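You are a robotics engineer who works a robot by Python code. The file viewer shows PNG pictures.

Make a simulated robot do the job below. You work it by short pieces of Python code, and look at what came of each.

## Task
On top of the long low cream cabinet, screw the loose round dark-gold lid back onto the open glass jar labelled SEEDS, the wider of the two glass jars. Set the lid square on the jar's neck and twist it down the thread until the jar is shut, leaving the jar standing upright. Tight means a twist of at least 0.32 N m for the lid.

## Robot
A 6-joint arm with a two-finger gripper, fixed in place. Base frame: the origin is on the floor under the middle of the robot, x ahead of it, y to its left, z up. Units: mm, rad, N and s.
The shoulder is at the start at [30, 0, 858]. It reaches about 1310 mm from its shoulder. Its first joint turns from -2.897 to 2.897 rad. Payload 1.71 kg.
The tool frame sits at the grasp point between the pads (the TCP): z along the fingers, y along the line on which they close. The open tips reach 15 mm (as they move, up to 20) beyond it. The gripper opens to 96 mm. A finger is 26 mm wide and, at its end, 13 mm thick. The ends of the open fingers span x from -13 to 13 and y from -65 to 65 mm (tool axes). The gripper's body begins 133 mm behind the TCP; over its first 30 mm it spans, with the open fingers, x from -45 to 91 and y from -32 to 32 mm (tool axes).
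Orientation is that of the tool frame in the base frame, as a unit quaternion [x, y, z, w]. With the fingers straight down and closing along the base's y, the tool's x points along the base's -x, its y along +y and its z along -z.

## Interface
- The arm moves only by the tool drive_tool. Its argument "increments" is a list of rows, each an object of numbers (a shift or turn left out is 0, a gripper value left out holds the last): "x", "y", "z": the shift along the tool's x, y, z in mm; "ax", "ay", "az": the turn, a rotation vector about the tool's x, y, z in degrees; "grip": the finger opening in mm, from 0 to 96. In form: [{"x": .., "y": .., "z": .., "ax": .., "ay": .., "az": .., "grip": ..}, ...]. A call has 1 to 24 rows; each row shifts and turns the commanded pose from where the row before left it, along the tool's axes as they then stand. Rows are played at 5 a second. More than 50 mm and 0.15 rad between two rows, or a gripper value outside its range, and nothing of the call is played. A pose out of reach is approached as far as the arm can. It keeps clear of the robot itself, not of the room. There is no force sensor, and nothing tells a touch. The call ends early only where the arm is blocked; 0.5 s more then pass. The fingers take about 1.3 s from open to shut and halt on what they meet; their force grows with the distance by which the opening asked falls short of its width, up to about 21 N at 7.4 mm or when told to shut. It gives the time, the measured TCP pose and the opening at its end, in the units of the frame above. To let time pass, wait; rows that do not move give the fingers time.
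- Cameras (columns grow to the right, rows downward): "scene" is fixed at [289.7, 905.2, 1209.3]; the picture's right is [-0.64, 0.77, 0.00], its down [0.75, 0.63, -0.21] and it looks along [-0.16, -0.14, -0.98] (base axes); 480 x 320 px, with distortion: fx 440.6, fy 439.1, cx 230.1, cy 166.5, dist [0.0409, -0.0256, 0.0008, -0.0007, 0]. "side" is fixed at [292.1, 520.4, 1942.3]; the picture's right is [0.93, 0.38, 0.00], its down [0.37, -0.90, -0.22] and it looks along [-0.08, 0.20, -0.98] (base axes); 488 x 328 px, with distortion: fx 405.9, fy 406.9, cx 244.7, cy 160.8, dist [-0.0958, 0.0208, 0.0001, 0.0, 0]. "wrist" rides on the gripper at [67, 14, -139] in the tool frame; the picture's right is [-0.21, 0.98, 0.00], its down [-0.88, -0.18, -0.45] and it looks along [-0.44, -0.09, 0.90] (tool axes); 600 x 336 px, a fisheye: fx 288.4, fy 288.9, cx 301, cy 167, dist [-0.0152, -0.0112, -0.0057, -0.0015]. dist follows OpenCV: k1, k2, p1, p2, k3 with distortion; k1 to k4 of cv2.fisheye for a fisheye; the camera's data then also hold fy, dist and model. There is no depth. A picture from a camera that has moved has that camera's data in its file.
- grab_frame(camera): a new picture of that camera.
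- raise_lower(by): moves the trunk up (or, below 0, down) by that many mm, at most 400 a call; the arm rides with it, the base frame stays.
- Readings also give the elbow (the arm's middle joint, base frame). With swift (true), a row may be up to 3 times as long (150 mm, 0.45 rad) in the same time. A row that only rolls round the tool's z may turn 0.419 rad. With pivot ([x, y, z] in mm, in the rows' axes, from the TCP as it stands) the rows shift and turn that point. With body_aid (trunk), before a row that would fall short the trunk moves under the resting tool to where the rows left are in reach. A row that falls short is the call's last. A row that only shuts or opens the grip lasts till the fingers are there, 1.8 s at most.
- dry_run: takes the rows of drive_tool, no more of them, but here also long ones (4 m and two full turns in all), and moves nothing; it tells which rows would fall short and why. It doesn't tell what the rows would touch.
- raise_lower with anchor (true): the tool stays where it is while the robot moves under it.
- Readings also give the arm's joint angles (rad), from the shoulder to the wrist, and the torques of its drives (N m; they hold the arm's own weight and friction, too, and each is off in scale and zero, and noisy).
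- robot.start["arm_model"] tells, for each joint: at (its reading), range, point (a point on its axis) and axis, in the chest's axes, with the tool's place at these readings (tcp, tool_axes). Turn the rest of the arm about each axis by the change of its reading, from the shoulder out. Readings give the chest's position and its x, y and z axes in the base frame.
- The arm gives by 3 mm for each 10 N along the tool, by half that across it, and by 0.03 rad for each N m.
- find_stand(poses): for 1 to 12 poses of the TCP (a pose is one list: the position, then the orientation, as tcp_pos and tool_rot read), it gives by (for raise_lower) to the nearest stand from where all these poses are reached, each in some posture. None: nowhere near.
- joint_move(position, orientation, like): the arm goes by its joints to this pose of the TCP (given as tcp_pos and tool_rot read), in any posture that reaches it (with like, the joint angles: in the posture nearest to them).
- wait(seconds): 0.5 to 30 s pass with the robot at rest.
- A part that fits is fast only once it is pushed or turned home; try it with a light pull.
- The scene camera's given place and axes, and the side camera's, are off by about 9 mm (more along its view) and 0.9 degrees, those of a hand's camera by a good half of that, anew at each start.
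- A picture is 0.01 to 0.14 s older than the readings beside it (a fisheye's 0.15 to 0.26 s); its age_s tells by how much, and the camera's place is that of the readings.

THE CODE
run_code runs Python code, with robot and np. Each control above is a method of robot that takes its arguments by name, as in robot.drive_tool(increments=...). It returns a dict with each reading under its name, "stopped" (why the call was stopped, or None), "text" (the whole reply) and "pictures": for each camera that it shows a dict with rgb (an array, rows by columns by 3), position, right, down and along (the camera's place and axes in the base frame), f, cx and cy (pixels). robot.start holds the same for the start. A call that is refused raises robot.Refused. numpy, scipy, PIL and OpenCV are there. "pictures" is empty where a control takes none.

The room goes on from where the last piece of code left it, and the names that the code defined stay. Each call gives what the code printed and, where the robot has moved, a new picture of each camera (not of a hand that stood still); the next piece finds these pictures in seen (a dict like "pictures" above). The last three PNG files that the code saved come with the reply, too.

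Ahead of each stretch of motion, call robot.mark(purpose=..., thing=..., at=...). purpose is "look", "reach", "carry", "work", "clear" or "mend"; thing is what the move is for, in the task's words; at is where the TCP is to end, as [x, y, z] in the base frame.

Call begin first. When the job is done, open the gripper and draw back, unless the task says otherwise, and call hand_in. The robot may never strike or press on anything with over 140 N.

Request:
begin()

```text
The code runs in /workdir/runs/start0.
time: 0.0
tcp_pos: [202.5, 589.2, 597.8]
tool_rot: [-0.001, 1.0, 0.0, -0.001]
opening: 96.3
joint angles: [-1.306, 0.632, 0.0, 2.655, -0.014, 1.566, 1.306]
joint torques: [-6.52, -25.57, 0.82, -4.65, -0.54, 0.02, -0.69]
elbow: [108.7, 286.6, 1260.2]
trunk travel left (down, up): [-25.0, 365.0]
chest position: [13.9, -0.5, 858.0]
chest axes: [[0.9999, -0.0001, -0.0155], [0.0001, 1.0, -0.0001], [0.0155, 0.0001, 0.9999]]
at 0 s; pictures: scene, wrist, side
```

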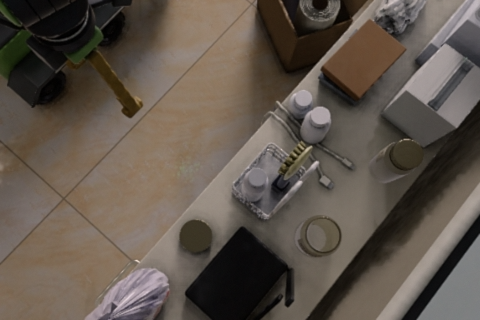

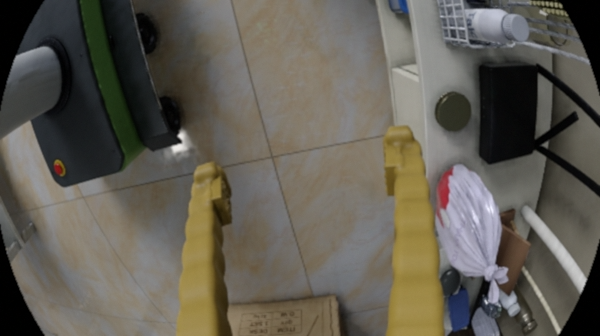

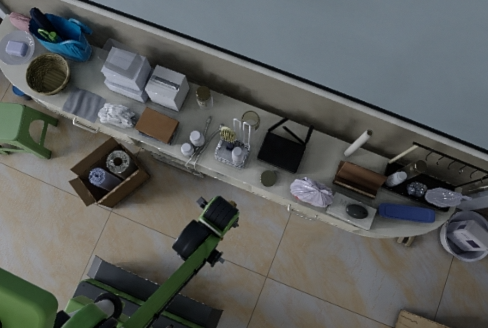

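```python
import cv2, json
from PIL import Image
S=robot.start
print(S.keys())
print(S['arm_model'])
for k,p in S['pictures'].items():
    print(k,{a:b for a,b in p.items() if a!='rgb'})
def crop(rgb,box,s,name,gain=1.0):
    x0,y0,x1,y1=box
    im=cv2.resize(rgb[y0:y1,x0:x1],None,fx=s,fy=s,interpolation=cv2.INTER_CUBIC)
    im=np.clip(im.astype(float)*gain,0,255).astype(np.uint8)
    Image.fromarray(im).save(name)
P=S['pictures']
crop(P['scene']['rgb'],(160,100,440,320),4,'a.png',1.5)
crop(P['side']['rgb'],(160,70,340,210),6,'b.png',1.5)
crop(P['wrist']['rgb'],(380,0,600,200),5,'c.png',1.3)
```

```text
dict_keys(['stopped', 'text', 'time', 'tcp_pos', 'tool_rot', 'opening', 'joint angles', 'joint torques', 'elbow', 'trunk travel left (down, up)', 'chest position', 'chest axes', 'pictures', 'arm_model'])
{'at': [-1.30638, 0.63111, 0.0, 2.65499, -0.01361, 1.56608, 1.3062], 'range': [[-2.86234, 2.86234], [-0.90757, 1.46608], [0.0, 0.0], [0.48869, 2.9147], [-2.86234, 2.86234], [-2.00713, 2.00713], [-3.00197, 3.00197]], 'point': [[19.4, -0.1, -177.3], [16.7, -0.1, 0.7], [37.9, 85.2, 121.9], [87.4, 284.1, 404.9], [150.1, 492.2, -1.5], [176.2, 588.7, -1.1], [178.2, 588.8, -66.0]], 'axis': [[0.0155, 0.0001, -0.9999], [0.0, 0.0, 0.0], [0.0, 0.0, 0.0], [0.0, 0.0, 0.0], [0.2614, 0.9652, 0.0042], [-0.9648, 0.2614, -0.0286], [0.0299, 0.001, -0.9996]], 'slides': [False, False, False, False, False, False, False], 'tcp': [183.8, 589.0, -253.0], 'tool_axes': [[-0.9996, -0.0002, -0.0299], [-0.0002, 1.0, 0.001], [0.0299, 0.001, -0.9996]]}
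scene {'position': array([ 289.7,  905.2, 1209.3]), 'right': array([-0.643 ,  0.7658,  0.    ]), 'down': array([ 0.7485,  0.6285, -0.2116]), 'along': array([-0.1621, -0.1361, -0.9773]), 'f': 440.6, 'cx': 230.1, 'cy': 166.5, 'fy': 439.1, 'dist': array([ 0.0409, -0.0256,  0.0008, -0.0007,  0.    ]), 'model': 'radial', 'age_s': 0.025}
wrist {'position': array([134.5, 605.2, 736.5]), 'right': array([0.2065, 0.9785, 0.0023]), 'down': array([ 0.8761, -0.1859,  0.445 ]), 'along': array([ 0.4358, -0.0899, -0.8955]), 'f': 288.4, 'cx': 301.0, 'cy': 167.0, 'fy': 288.9, 'dist': array([-0.0152, -0.0112, -0.0057, -0.0015]), 'model': 'fisheye', 'age_s': 0.214}
side {'position': array([ 292.1,  520.4, 1942.3]), 'right': array([0.9258, 0.3779, 0.    ]), 'down': array([ 0.3691, -0.9042, -0.2151]), 'along': array([-0.0813,  0.1991, -0.9766]), 'f': 405.9, 'cx': 244.7, 'cy': 160.8, 'fy': 406.9, 'dist': array([-0.0958,  0.0208,  0.0001,  0.    ,  0.    ]), 'model': 'radial', 'age_s': 0.029}
at 0 s; pictures: a.png, b.png, c.png
```

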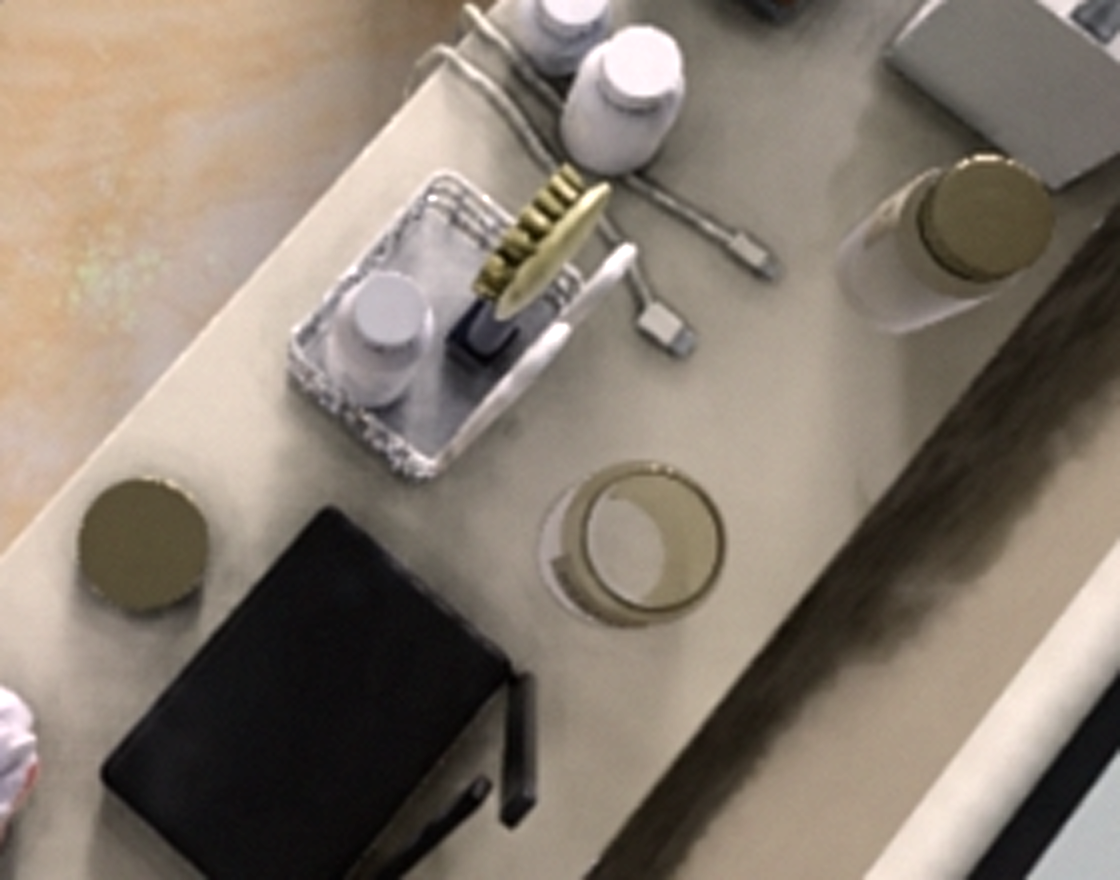

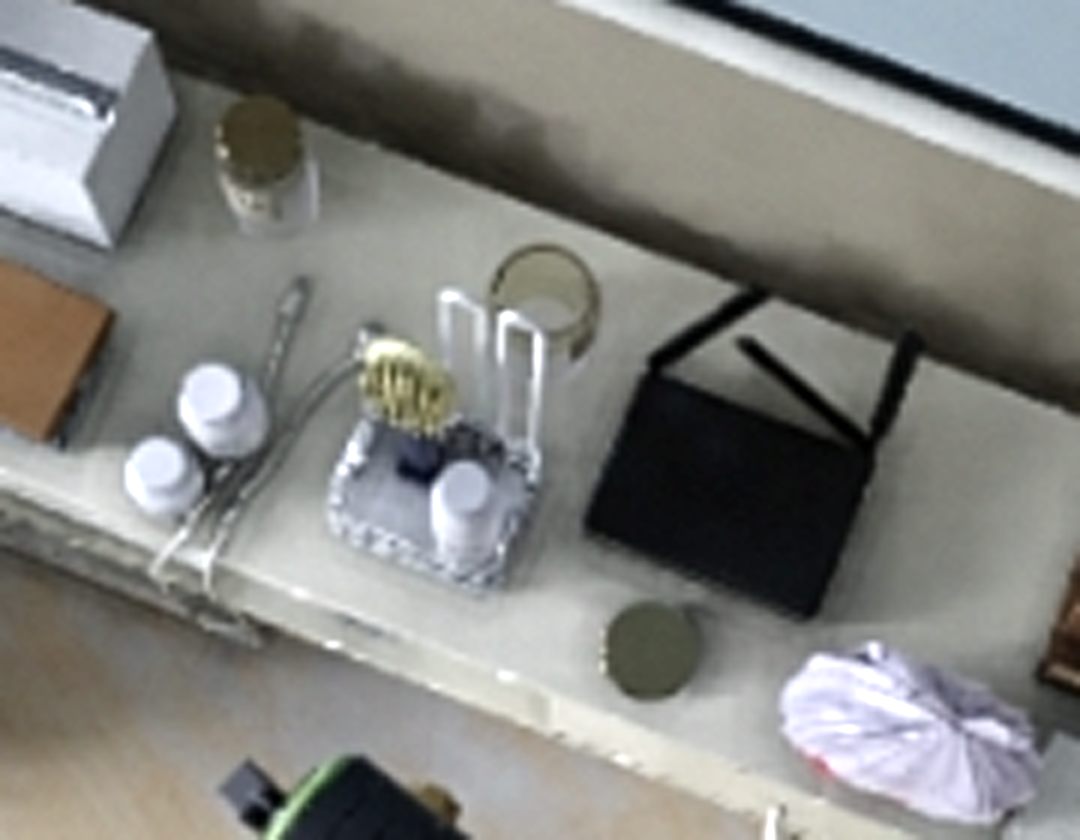

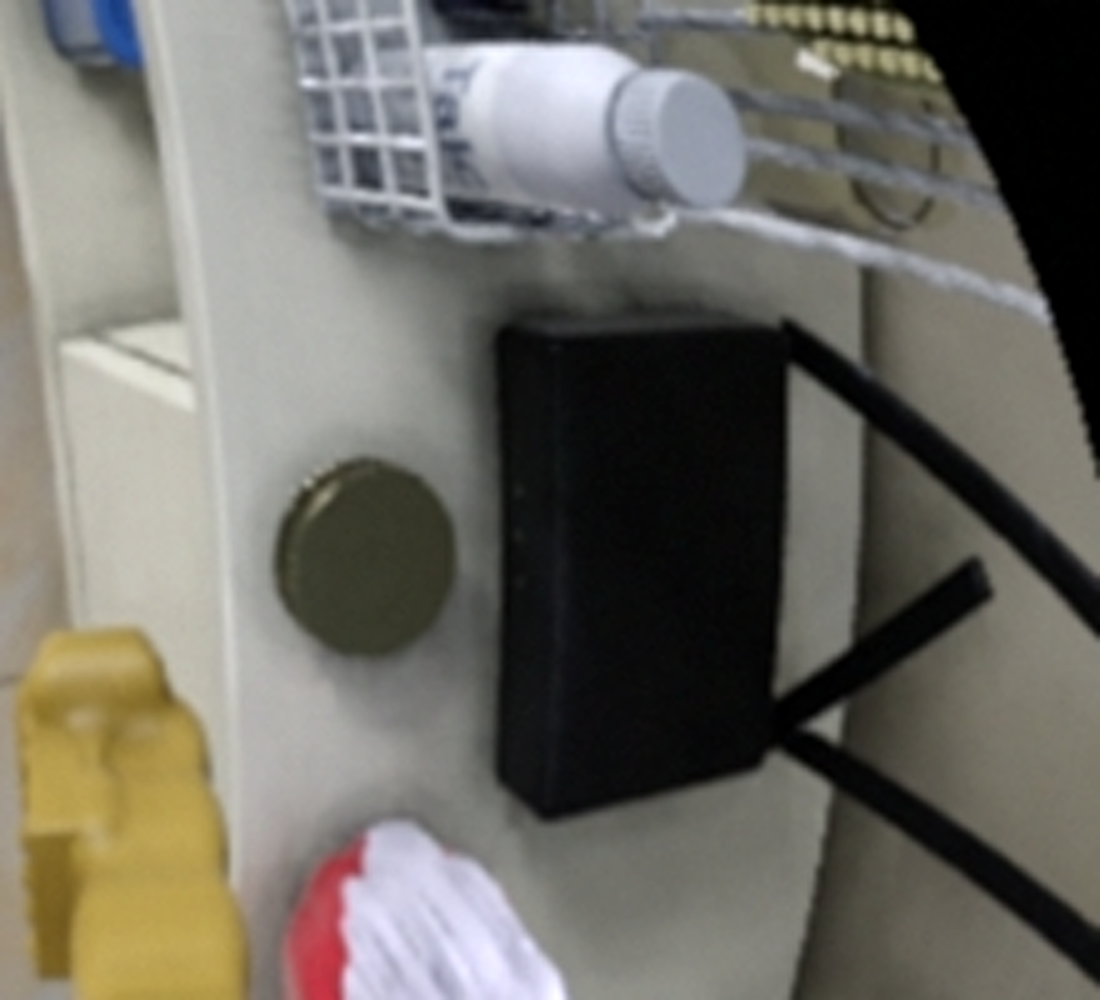

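```python
from scipy.spatial.transform import Rotation as Rot
from scipy.optimize import least_squares
def KD(p):
    return np.array([[p['f'],0,p['cx']],[0,p.get('fy',p['f']),p['cy']],[0,0,1.]]),np.array(p['dist'],float)
def CR(p):
    M=np.array([p['right'],p['down'],p['along']]).T
    u,s,vt=np.linalg.svd(M); return u@vt
def ray(p,uv):
    K,D=KD(p); pt=np.array(uv,float).reshape(-1,1,2)
    n=(cv2.fisheye.undistortPoints(pt,K,D) if p['model']=='fisheye' else cv2.undistortPoints(pt,K,D)).reshape(-1,2)
    d=(CR(p)@np.c_[n,np.ones(len(n))].T).T
    d/=np.linalg.norm(d,axis=1)[:,None]
    return d[0] if np.ndim(uv)==1 else d
def proj(p,X):
    K,D=KD(p); Xa=np.array(X,float).reshape(-1,3)
    c=(Xa-p['position'])@CR(p)
    if p['model']=='fisheye':
        r=np.hypot(c[:,0],c[:,1]); th=np.arctan2(r,c[:,2])
        td=th*(1+D[0]*th**2+D[1]*th**4+D[2]*th**6+D[3]*th**8)
        uv=np.c_[K[0,0]*td*c[:,0]/r+K[0,2],K[1,1]*td*c[:,1]/r+K[1,2]]
    else:
        uv=cv2.projectPoints(c.reshape(-1,1,3),np.zeros(3),np.zeros(3),K,D)[0].reshape(-1,2)
    return uv[0] if np.ndim(X)==1 else uv
def onz(p,uv,z):
    d=ray(p,uv); o=p['position']
    if d.ndim==1: return o+d*(z-o[2])/d[2]
    return o+d*((z-o[2])/d[:,2])[:,None]
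def tri(obs):
    A=np.zeros((3,3));b=np.zeros(3)
    for p,uv in obs:
        d=ray(p,uv);M=np.eye(3)-np.outer(d,d);A+=M;b+=M@p['position']
    X=np.linalg.solve(A,b)
    return X.round(1),[round(float(np.linalg.norm(np.cross(ray(p,uv),X-p['position']))),1) for p,uv in obs]
P0=P
A=lambda x,y:(160+(x+.5)/4-.5,100+(y+.5)/4-.5)
B=lambda x,y:(160+(x+.5)/6-.5,70+(y+.5)/6-.5)
C=lambda x,y:(380+(x+.5)/5-.5,(y+.5)/5-.5)
sc,sd,wr=P['scene'],P['side'],P['wrist']
print('lid',tri([(sc,A(143,543)),(sd,B(652,650)),(wr,C(374,558))]))
print('lid sc-wr',tri([(sc,A(143,543)),(wr,C(374,558))]))
print('lid sc-sd',tri([(sc,A(143,543)),(sd,B(652,650))]))
print('jar',tri([(sc,A(652,538)),(sd,B(545,292))]))
print('jar',tri([(sc,A(652,538)),(sd,B(545,292)),(wr,C(890,145))]))
print('jar2',tri([(sc,A(992,215)),(sd,B(260,135))]))
print('bottle',tri([(sc,A(388,310)),(sd,B(463,487)),(wr,C(700,138))]))
print('router c1',tri([(sc,A(330,508)),(sd,B(588,520)),(wr,C(552,335))]))
print('router c2',tri([(sc,A(103,772)),(sd,B(810,608)),(wr,C(548,815))]))
print('router c3',tri([(sc,A(512,665)),(sd,B(650,370)),(wr,C(785,330))]))
print('ant1',tri([(sc,A(518,810)),(sd,B(760,293))]))
print('ant2',tri([(sc,A(482,785)),(sd,B(745,343)),(wr,C(983,578))]))
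print('handle1',tri([(sc,A(628,250)),(sd,B(447,293))]))
print('handle2',tri([(sc,A(563,328)),(sd,B(540,325))]))
print('brush',tri([(sc,A(600,190)),(sd,B(385,345))]))
print('usb',tri([(sc,A(770,268)),(sd,B(300,285))]))
```

```text
lid (array([283.1, 820.1, 339.3]), [11.6, 10.7, 1.5])
lid sc-wr (array([289.9, 822.9, 331.7]), [5.5, 5.5])
lid sc-sd (array([283.6, 819.7, 334.1]), [11.1, 11.1])
jar (array([ 126.5, 1010.3,  365.1]), [11.7, 11.7])
jar (array([136.7, 998.6, 420.9]), [10.9, 15.0, 4.2])
jar2 (array([-109.1, 1046.1,  346.5]), [7.5, 7.5])
bottle (array([141.6, 847.1, 474.8]), [11.5, 13.8, 3.1])
router c1 (array([212.3, 880.5, 360. ]), [12.2, 11.2, 1.4])
router c2 (array([370.9, 877.6, 371.5]), [13.1, 11.9, 1.5])
router c3 (array([213.4, 992. , 363.4]), [12.8, 11.9, 1.2])
ant1 (array([ 267.2, 1005.2,  551.4]), [11.3, 11.3])
ant2 (array([ 267.9, 1001.3,  463.2]), [10.8, 11.4, 0.6])
handle1 (array([ 97.6, 914. , 602.2]), [8.7, 8.7])
handle2 (array([151.1, 909.7, 639.3]), [0.4, 0.4])
brush (array([ 64.3, 890.8, 531.5]), [8.1, 8.1])
usb (array([-60. , 987. , 230.6]), [10.8, 10.8])
at 0 s; pictures: none, as the robot has not moved
```

```python
crop(sc['rgb'],(0,0,480,320),3,'a.png',1.4)
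crop(sd['rgb'],(0,0,488,328),3,'b.png',1.4)
crop(wr['rgb'],(0,0,600,336),2.5,'c.png',1.2)
```

```text
at 0 s; pictures: a.png, b.png, c.png
```

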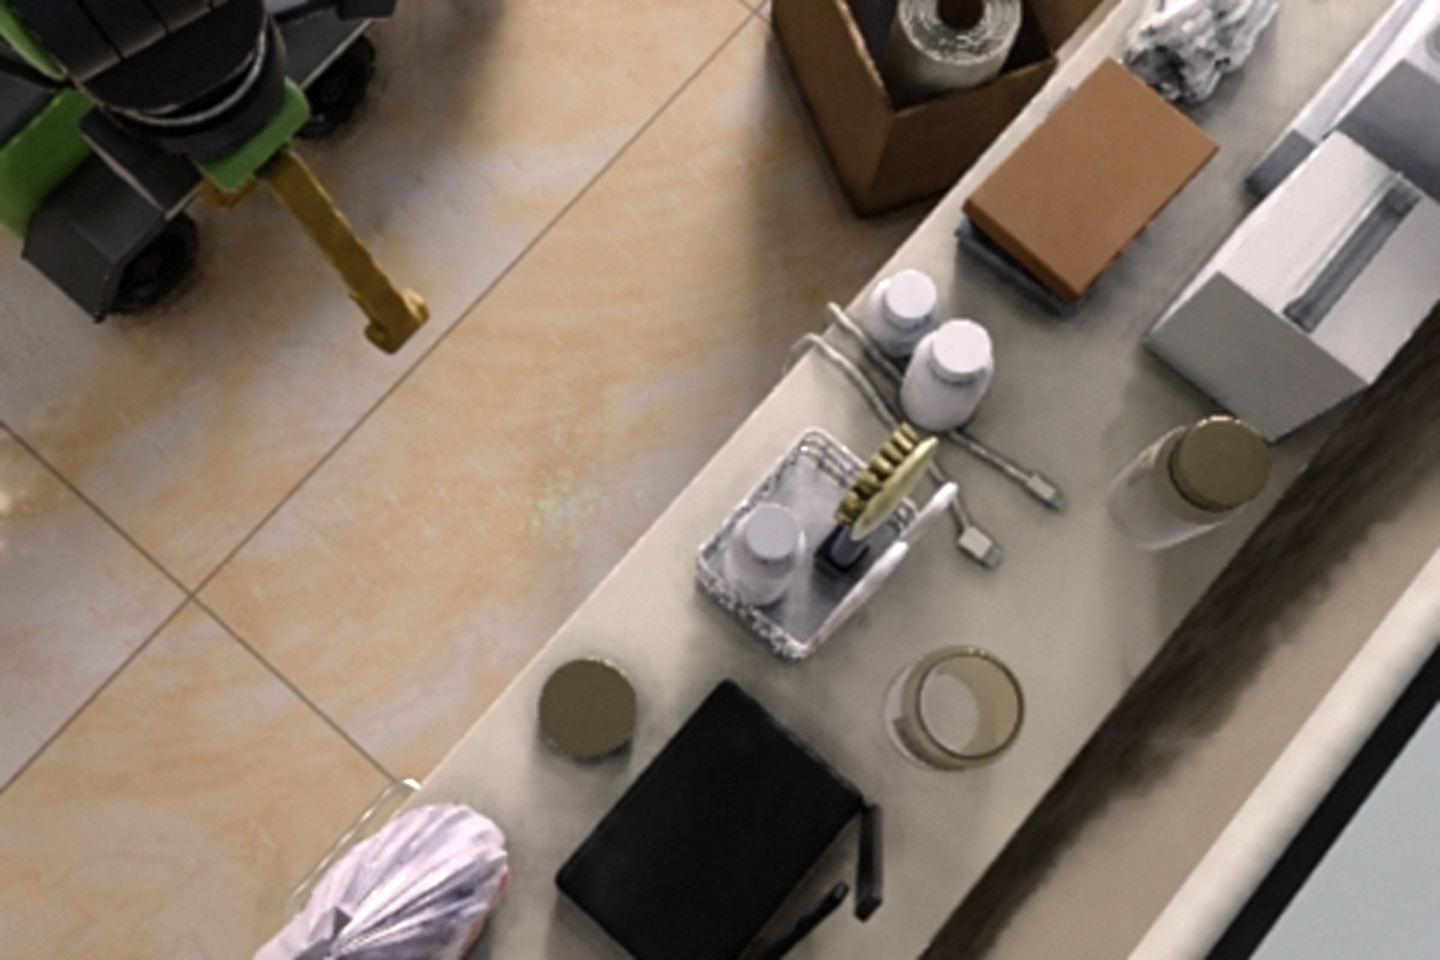

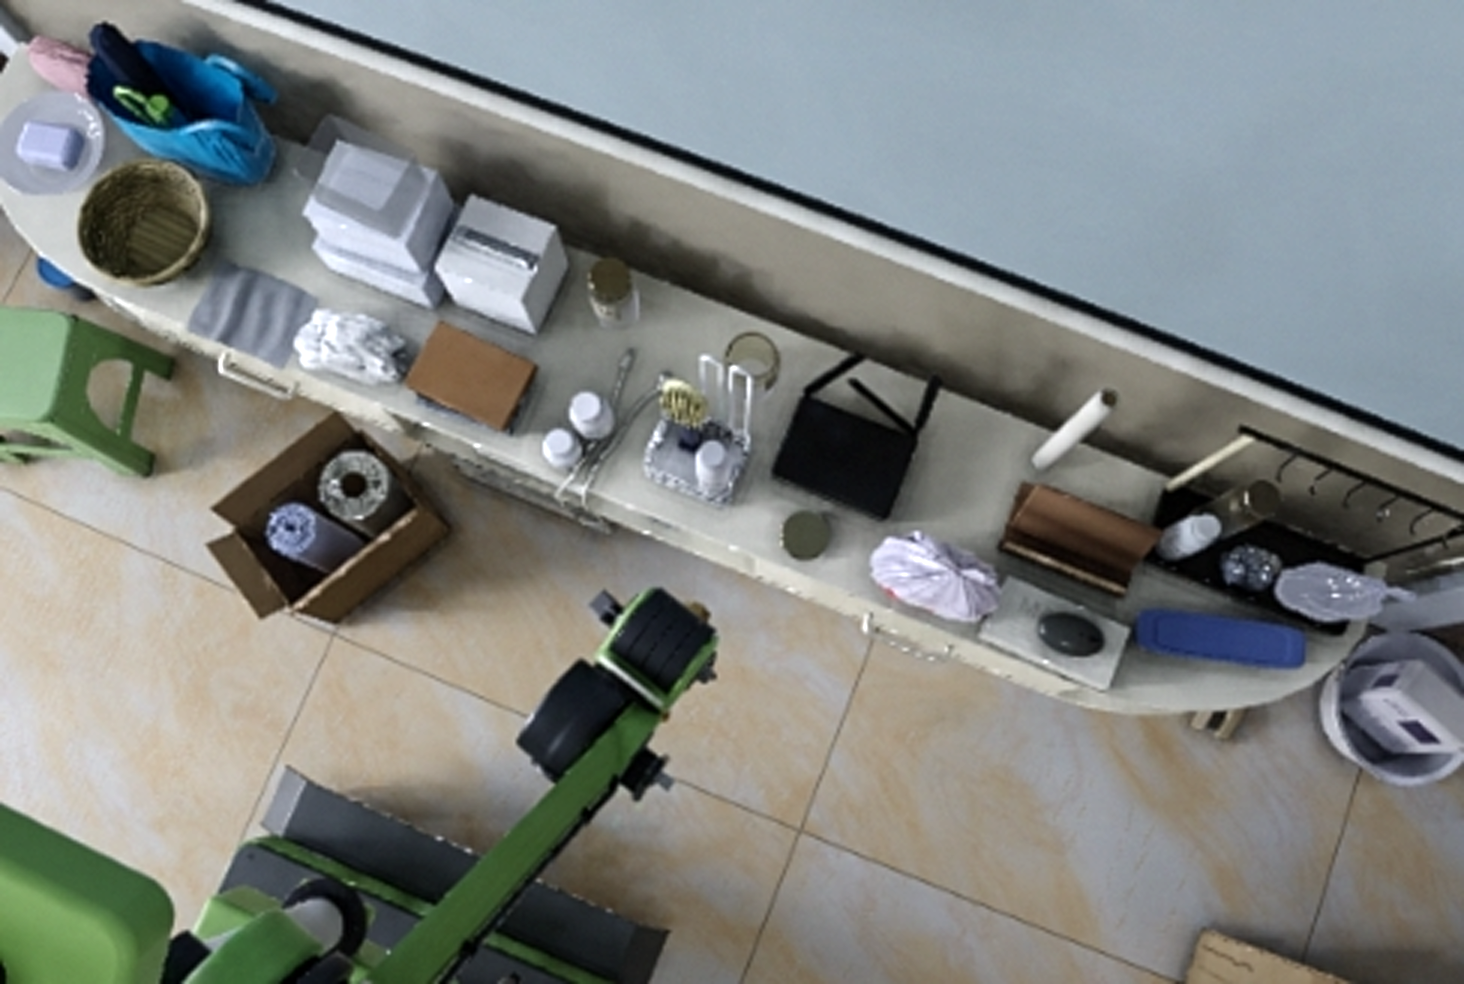

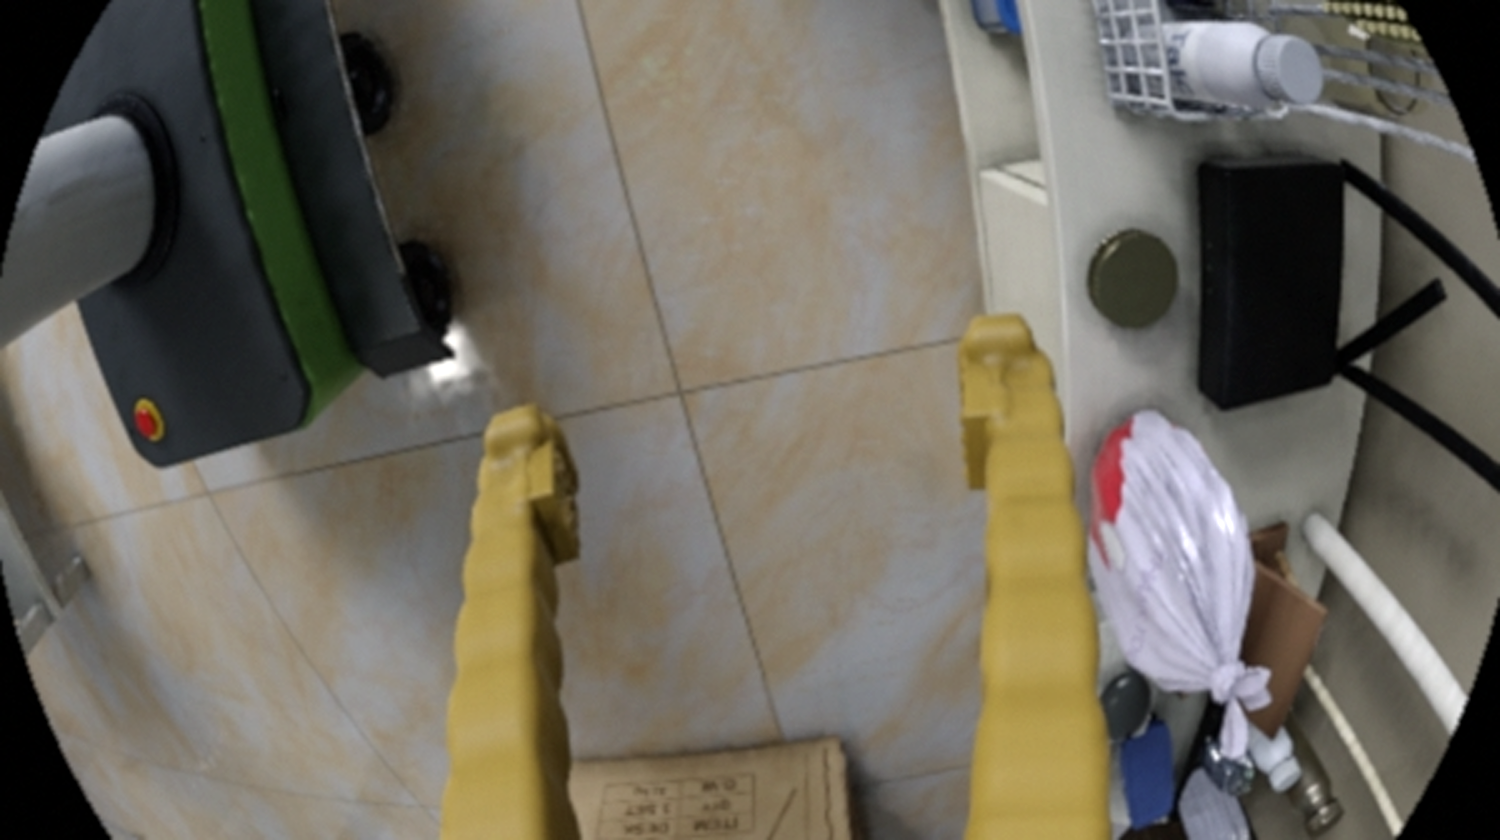

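```python
T3=lambda x,y:((x+.5)/3-.5,(y+.5)/3-.5)
def line2(p,a,b,q,c,d,x=137):
    n1=np.cross(ray(p,a),ray(p,b)); n2=np.cross(ray(q,c),ray(q,d))
    M=np.array([n1,n2,[1,0,0]]); r=np.array([n1@p['position'],n2@q['position'],x])
    dr=np.cross(n1,n2)
    return np.linalg.solve(M,r).round(0),(dr/np.linalg.norm(dr)).round(3)
print('back edge',line2(sc,T3(920,955),T3(1310,465),sd,T3(640,272),T3(1040,430)))
print('front edge',line2(sc,T3(420,785),T3(870,285),sd,T3(620,505),T3(860,600)))
print('sill front',line2(sc,T3(1130,955),T3(1438,553),sd,T3(600,157),T3(1000,315)))
print('sill back',line2(sc,T3(1207,957),T3(1438,660),sd,T3(600,137),T3(1000,293)))

def pose(r):
    return np.array(r['tcp_pos'],float),Rot.from_quat(r['tool_rot'])
def Rdown(az):
    a=np.radians(az); x=np.array([np.cos(a),np.sin(a),0]); z=np.array([0,0,-1.]); y=np.cross(z,x)
    return Rot.from_matrix(np.c_[x,y,z])
def rows_from(p0,R0,way):
    rows=[];p,R=np.array(p0,float),R0
    for w in way:
        p1,R1=np.array(w[0],float),w[1]
        d=R.inv().apply(p1-p); a=np.degrees((R.inv()*R1).as_rotvec())
        row=dict(x=float(d[0]),y=float(d[1]),z=float(d[2]),ax=float(a[0]),ay=float(a[1]),az=float(a[2]))
        if len(w)>2 and w[2] is not None: row['grip']=float(w[2])
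        rows.append(row);p,R=p1,R1
    return rows
p0,R0=pose(S)
print(R0.as_matrix().round(3))
r=robot.dry_run(increments=rows_from(p0,R0,[([285,815,520],Rdown(270)),([285,821,335],Rdown(270)),([285,821,650],Rdown(270)),([137,1000,650],Rdown(360)),([137,1000,430],Rdown(60))]))
print(r['text'])
print(robot.find_stand(poses=[[285,821,335]+list(Rdown(270).as_quat()),[137,1000,420]+list(Rdown(60).as_quat()),[137,1000,650]+list(Rdown(60).as_quat())])['text'])
```

```text
back edge (array([ 137., 1091.,  298.]), array([-0.997,  0.03 , -0.07 ]))
front edge (array([137., 769., 292.]), array([-0.996,  0.006, -0.089]))
sill front (array([ 137., 1091.,  626.]), array([-1.   ,  0.02 , -0.012]))
sill back (array([ 137., 1119.,  618.]), array([-0.978,  0.095, -0.184]))
[[-1.    -0.002 -0.002]
 [-0.002  1.    -0.   ]
 [ 0.002  0.    -1.   ]]
would fall short: row 5 (row 5: joint 2 at its end (1 is at the shoulder); short by 11.0 mm and 0.052 rad; no clear posture reaches the last pose from here; it does with the tool turned by [0.244, 0.07, 0.0] rad about the base axes; with body_aid the robot looks for a place from which the rows are in reach)
by: None
at 0 s; pictures: scene, wrist, side
```

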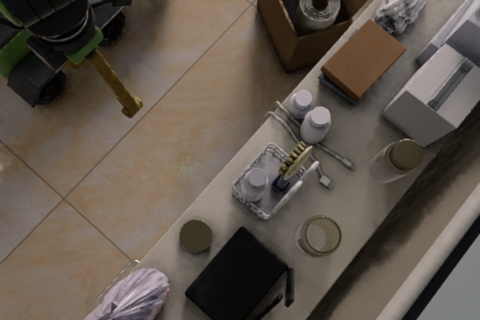

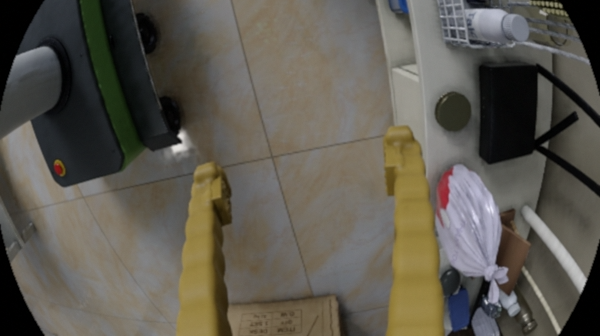

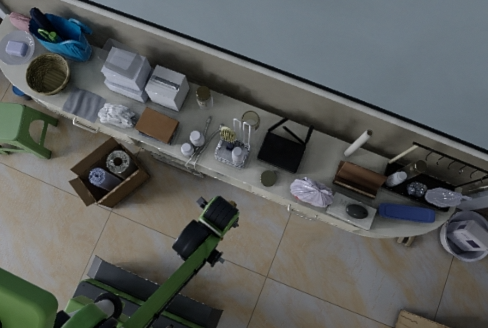

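```python
cam_t=R0.inv().apply(wr['position']-p0); cam_R=R0.inv().as_matrix()@CR(wr)
print(cam_t,cam_R.round(3))
def wcam(p,R):
    c=dict(wr); M=R.as_matrix()@cam_R
    c.update(position=np.array(p,float)+R.apply(cam_t),right=M[:,0],down=M[:,1],along=M[:,2]); return c
pts={'jar':[137,1000,430],'jarb':[137,1000,325],'lid':[285,821,335],'h1':[97,914,600],'h2':[151,910,600],'ant':[267,1005,550]}
for p,az in [([270,770,560],270),([270,770,560],250),([260,740,570],240),([280,800,540],270),([285,815,500],270),([285,821,450],270),([285,821,400],270)]:
    c=wcam(p,Rdown(az)); print(p,az,{k:tuple(proj(c,v).round().astype(int).tolist()) for k,v in pts.items()})
for z in (400,420,440,460):
  for y in (960,980,990,1000):
    print(z,y,robot.find_stand(poses=[[137,y,z]+list(Rdown(270).as_quat())])['text'].split('\n')[0],end=' | ')
  print()
```

```text
[  68.24512751   16.13624513 -138.56375487] [[-0.208 -0.875 -0.437]
 [ 0.978 -0.188 -0.091]
 [-0.003 -0.447  0.895]]
[270, 770, 560] 270 {'jar': (427, 253), 'jarb': (406, 210), 'lid': (296, 128), 'h1': (530, 297), 'h2': (483, 317), 'ant': (346, 351)}
[270, 770, 560] 250 {'jar': (476, 208), 'jarb': (445, 171), 'lid': (310, 126), 'h1': (583, 225), 'h2': (539, 261), 'ant': (418, 329)}
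[260, 740, 570] 240 {'jar': (492, 194), 'jarb': (460, 161), 'lid': (325, 142), 'h1': (588, 206), 'h2': (549, 246), 'ant': (450, 318)}
[280, 800, 540] 270 {'jar': (441, 245), 'jarb': (416, 201), 'lid': (299, 109), 'h1': (559, 287), 'h2': (513, 311), 'ant': (356, 354)}
[285, 815, 500] 270 {'jar': (458, 257), 'jarb': (428, 207), 'lid': (300, 104), 'h1': (589, 305), 'h2': (547, 338), 'ant': (365, 383)}
[285, 821, 450] 270 {'jar': (476, 284), 'jarb': (442, 225), 'lid': (299, 111), 'h1': (603, 338), 'h2': (566, 383), 'ant': (371, 429)}
[285, 821, 400] 270 {'jar': (494, 320), 'jarb': (457, 250), 'lid': (298, 129), 'h1': (584, 358), 'h2': (548, 406), 'ant': (375, 474)}
400 960 by: 0.0 | 400 980 by: None | 400 990 by: None | 400 1000 by: None | 
420 960 by: 0.0 | 420 980 by: 0.0 | 420 990 by: None | 420 1000 by: None | 
440 960 by: 0.0 | 440 980 by: 0.0 | 440 990 by: None | 440 1000 by: None | 
460 960 by: 0.0 | 460 980 by: 0.0 | 460 990 by: None | 460 1000 by: None |
at 0 s; pictures: scene, wrist, side
```

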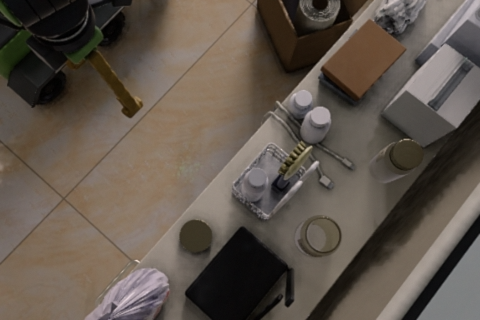

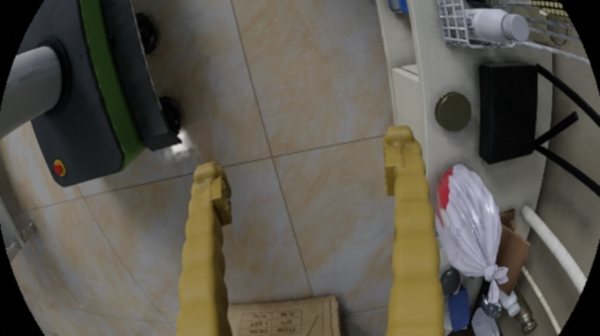

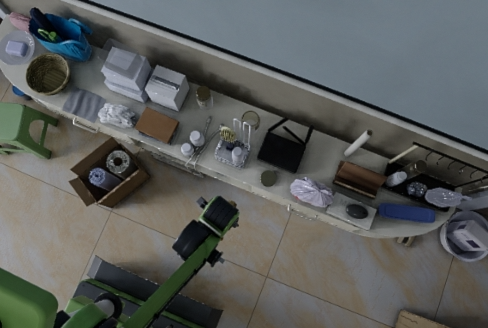

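```python
from scipy.spatial.transform import Slerp
cmd=[p0.copy(),R0]     # commanded pose as I track it
def seg(pa,Ra,pb,Rb,step=40,astep=0.14,grip=None,nmin=1):
    pa=np.array(pa,float);pb=np.array(pb,float)
    rv=(Ra.inv()*Rb).as_rotvec()
    n=max(nmin,int(np.ceil(max(np.linalg.norm(pb-pa)/step,np.linalg.norm(rv)/astep))))
    return [(pa+(pb-pa)*(i/n),Ra*Rot.from_rotvec(rv*i/n),grip) for i in range(1,n+1)]
log=[]
def show(r):
    p,R=pose(r); M=R.as_matrix()
    print('t',r['time'],'stopped',r['stopped'],'pos',p,'az %.2f'%np.degrees(np.arctan2(M[1,0],M[0,0])),'zaxis',M[:,2].round(4),'open',r['opening'])
    print('  q',r['joint angles'],'tau',r['joint torques'])
def go(way,**kw):
    rows=rows_from(cmd[0],cmd[1],way)
    r=robot.drive_tool(increments=rows,**kw)
    cmd[0],cmd[1]=np.array(way[-1][0],float),way[-1][1]
    log.append(r); show(r); return r
W1=np.array([278,790,550.])
robot.mark(purpose='reach',thing='dark-gold lid',at=W1.tolist())
r=go(seg(cmd[0],cmd[1],W1,Rdown(245)))
print(r['text'])
```

```text
t 2.5 stopped None pos [276.6 789.2 552.3] az -115.07 zaxis [ 0.0034  0.0021 -1.    ] open 96.3
  q [-1.283, 0.956, 0.0, 2.389, -0.017, 1.564, 0.15] tau [-7.13, -35.52, 0.78, -8.33, -0.46, 0.11, -0.72]
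time: 2.5
tcp_pos: [276.6, 789.2, 552.3]
tool_rot: [-0.537, 0.844, 0.0, 0.002]
opening: 96.3
joint angles: [-1.283, 0.956, 0.0, 2.389, -0.017, 1.564, 0.15]
joint torques: [-7.13, -35.52, 0.78, -8.33, -0.46, 0.11, -0.72]
elbow: [146.4, 391.9, 1145.5]
joints allow a turn about the tool's z of: [2.793, -3.142]
trunk travel left (down, up): [-25.0, 365.0]
chest position: [13.9, -0.5, 858.0]
chest axes: [[0.9999, -0.0001, -0.0155], [0.0001, 1.0, -0.0001], [0.0155, 0.0001, 0.9999]]
at 2 s; pictures: scene, wrist, side
```

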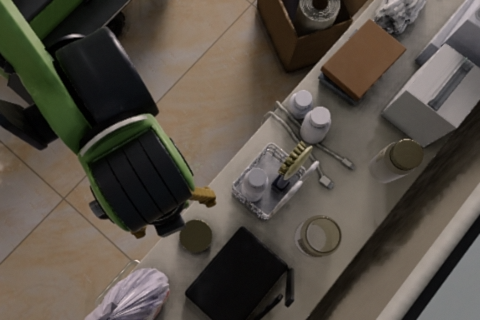

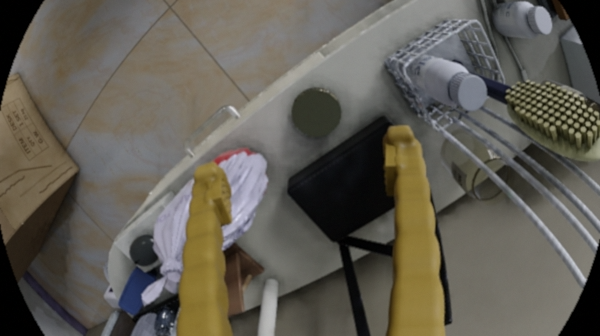

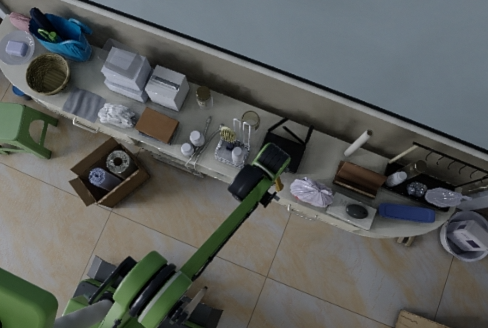

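```python
def grabs(cam,n=4):
    fs=[robot.grab_frame(camera=cam)['pictures'][cam] for i in range(n)]
    p=dict(fs[-1]); p['rgb']=np.mean([f['rgb'].astype(float) for f in fs],0).round().astype(np.uint8); return p
P1={k:grabs(k,6) for k in ('wrist','scene','side')}
w1=P1['wrist']; print({a:b for a,b in w1.items() if a!='rgb'})
crop(w1['rgb'],(400,90,560,230),8,'a.png',1.5)
crop(w1['rgb'],(270,70,410,250),6,'b.png',1.8)
crop(P1['scene']['rgb'],(280,200,360,270),14,'c.png',1.6)
```

```text
{'position': array([235.7, 734.9, 692.9]), 'right': array([-7.990e-01,  6.013e-01,  1.000e-04]), 'down': array([0.5381, 0.7148, 0.4467]), 'along': array([ 0.2685,  0.357 , -0.8947]), 'f': 288.4, 'cx': 301.0, 'cy': 167.0, 'fy': 288.9, 'dist': array([-0.0152, -0.0112, -0.0057, -0.0015]), 'model': 'fisheye', 'age_s': 0.221}
at 2 s; pictures: a.png, b.png, c.png
```

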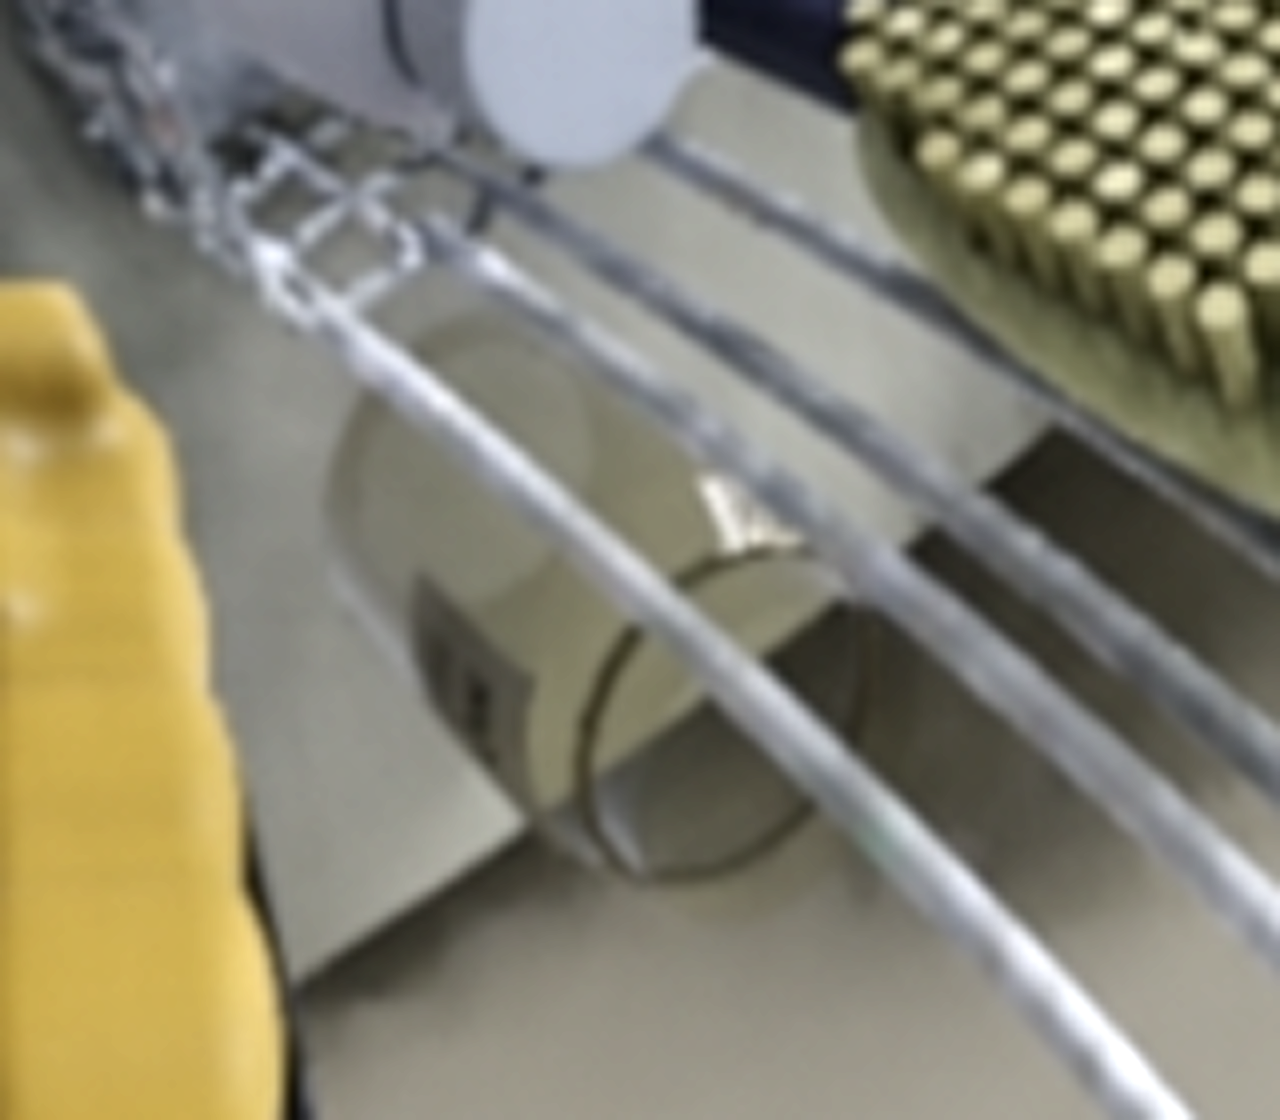

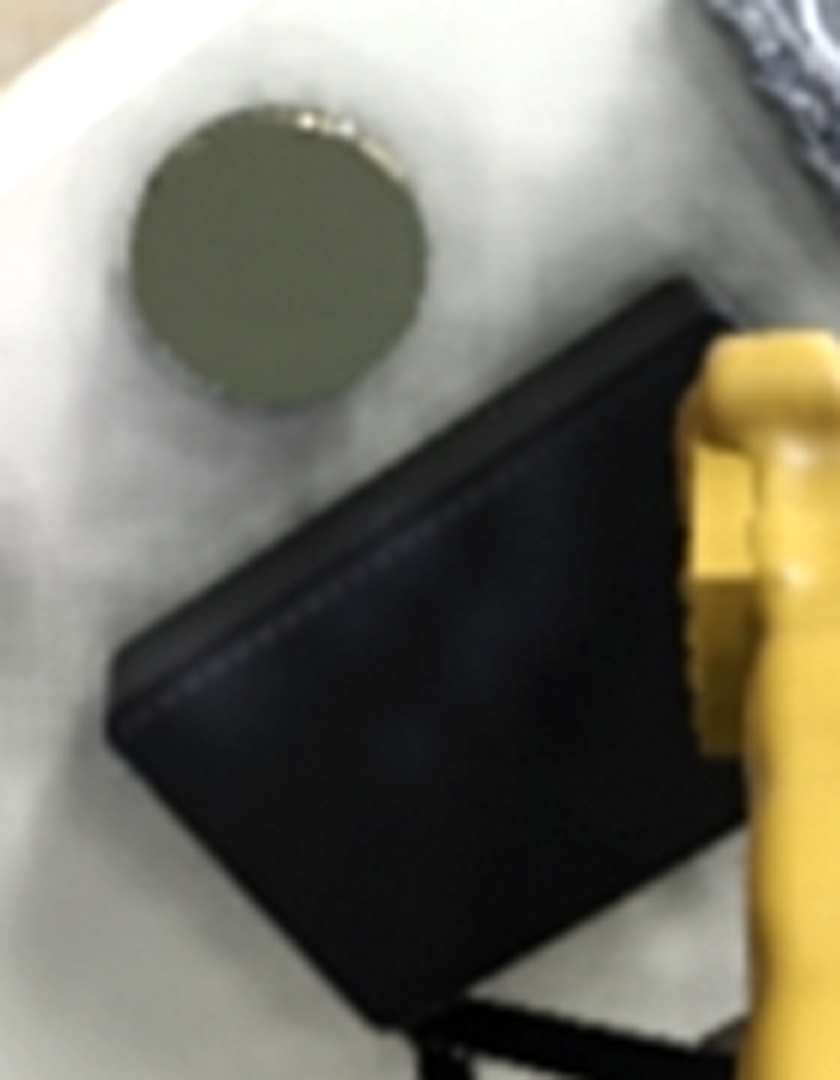

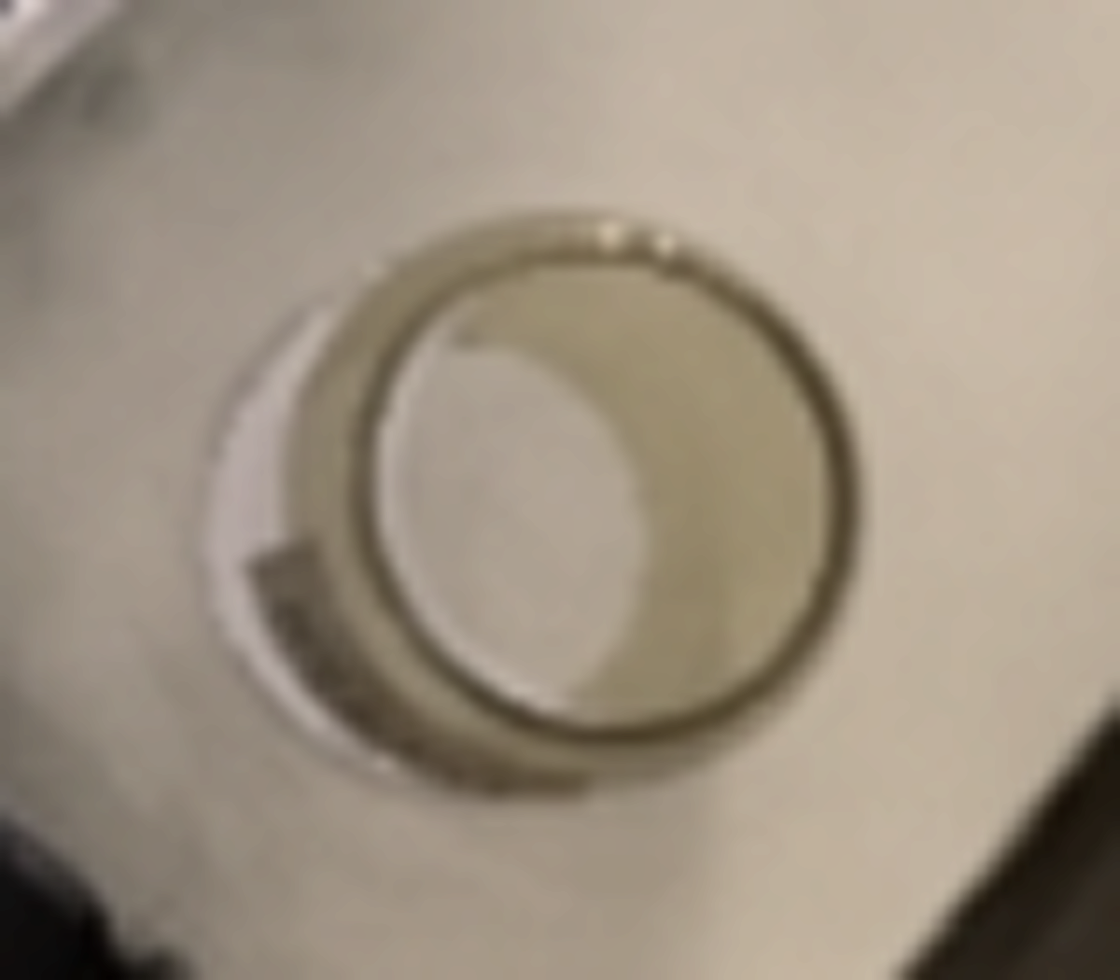

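```python
crop(w1['rgb'],(380,0,600,170),6,'a.png',1.3)
crop(w1['rgb'],(100,0,400,336),3,'b.png',1.3)
crop(P1['side']['rgb'],(180,80,320,200),9,'c.png',1.4)
```

```text
at 2 s; pictures: a.png, b.png, c.png
```

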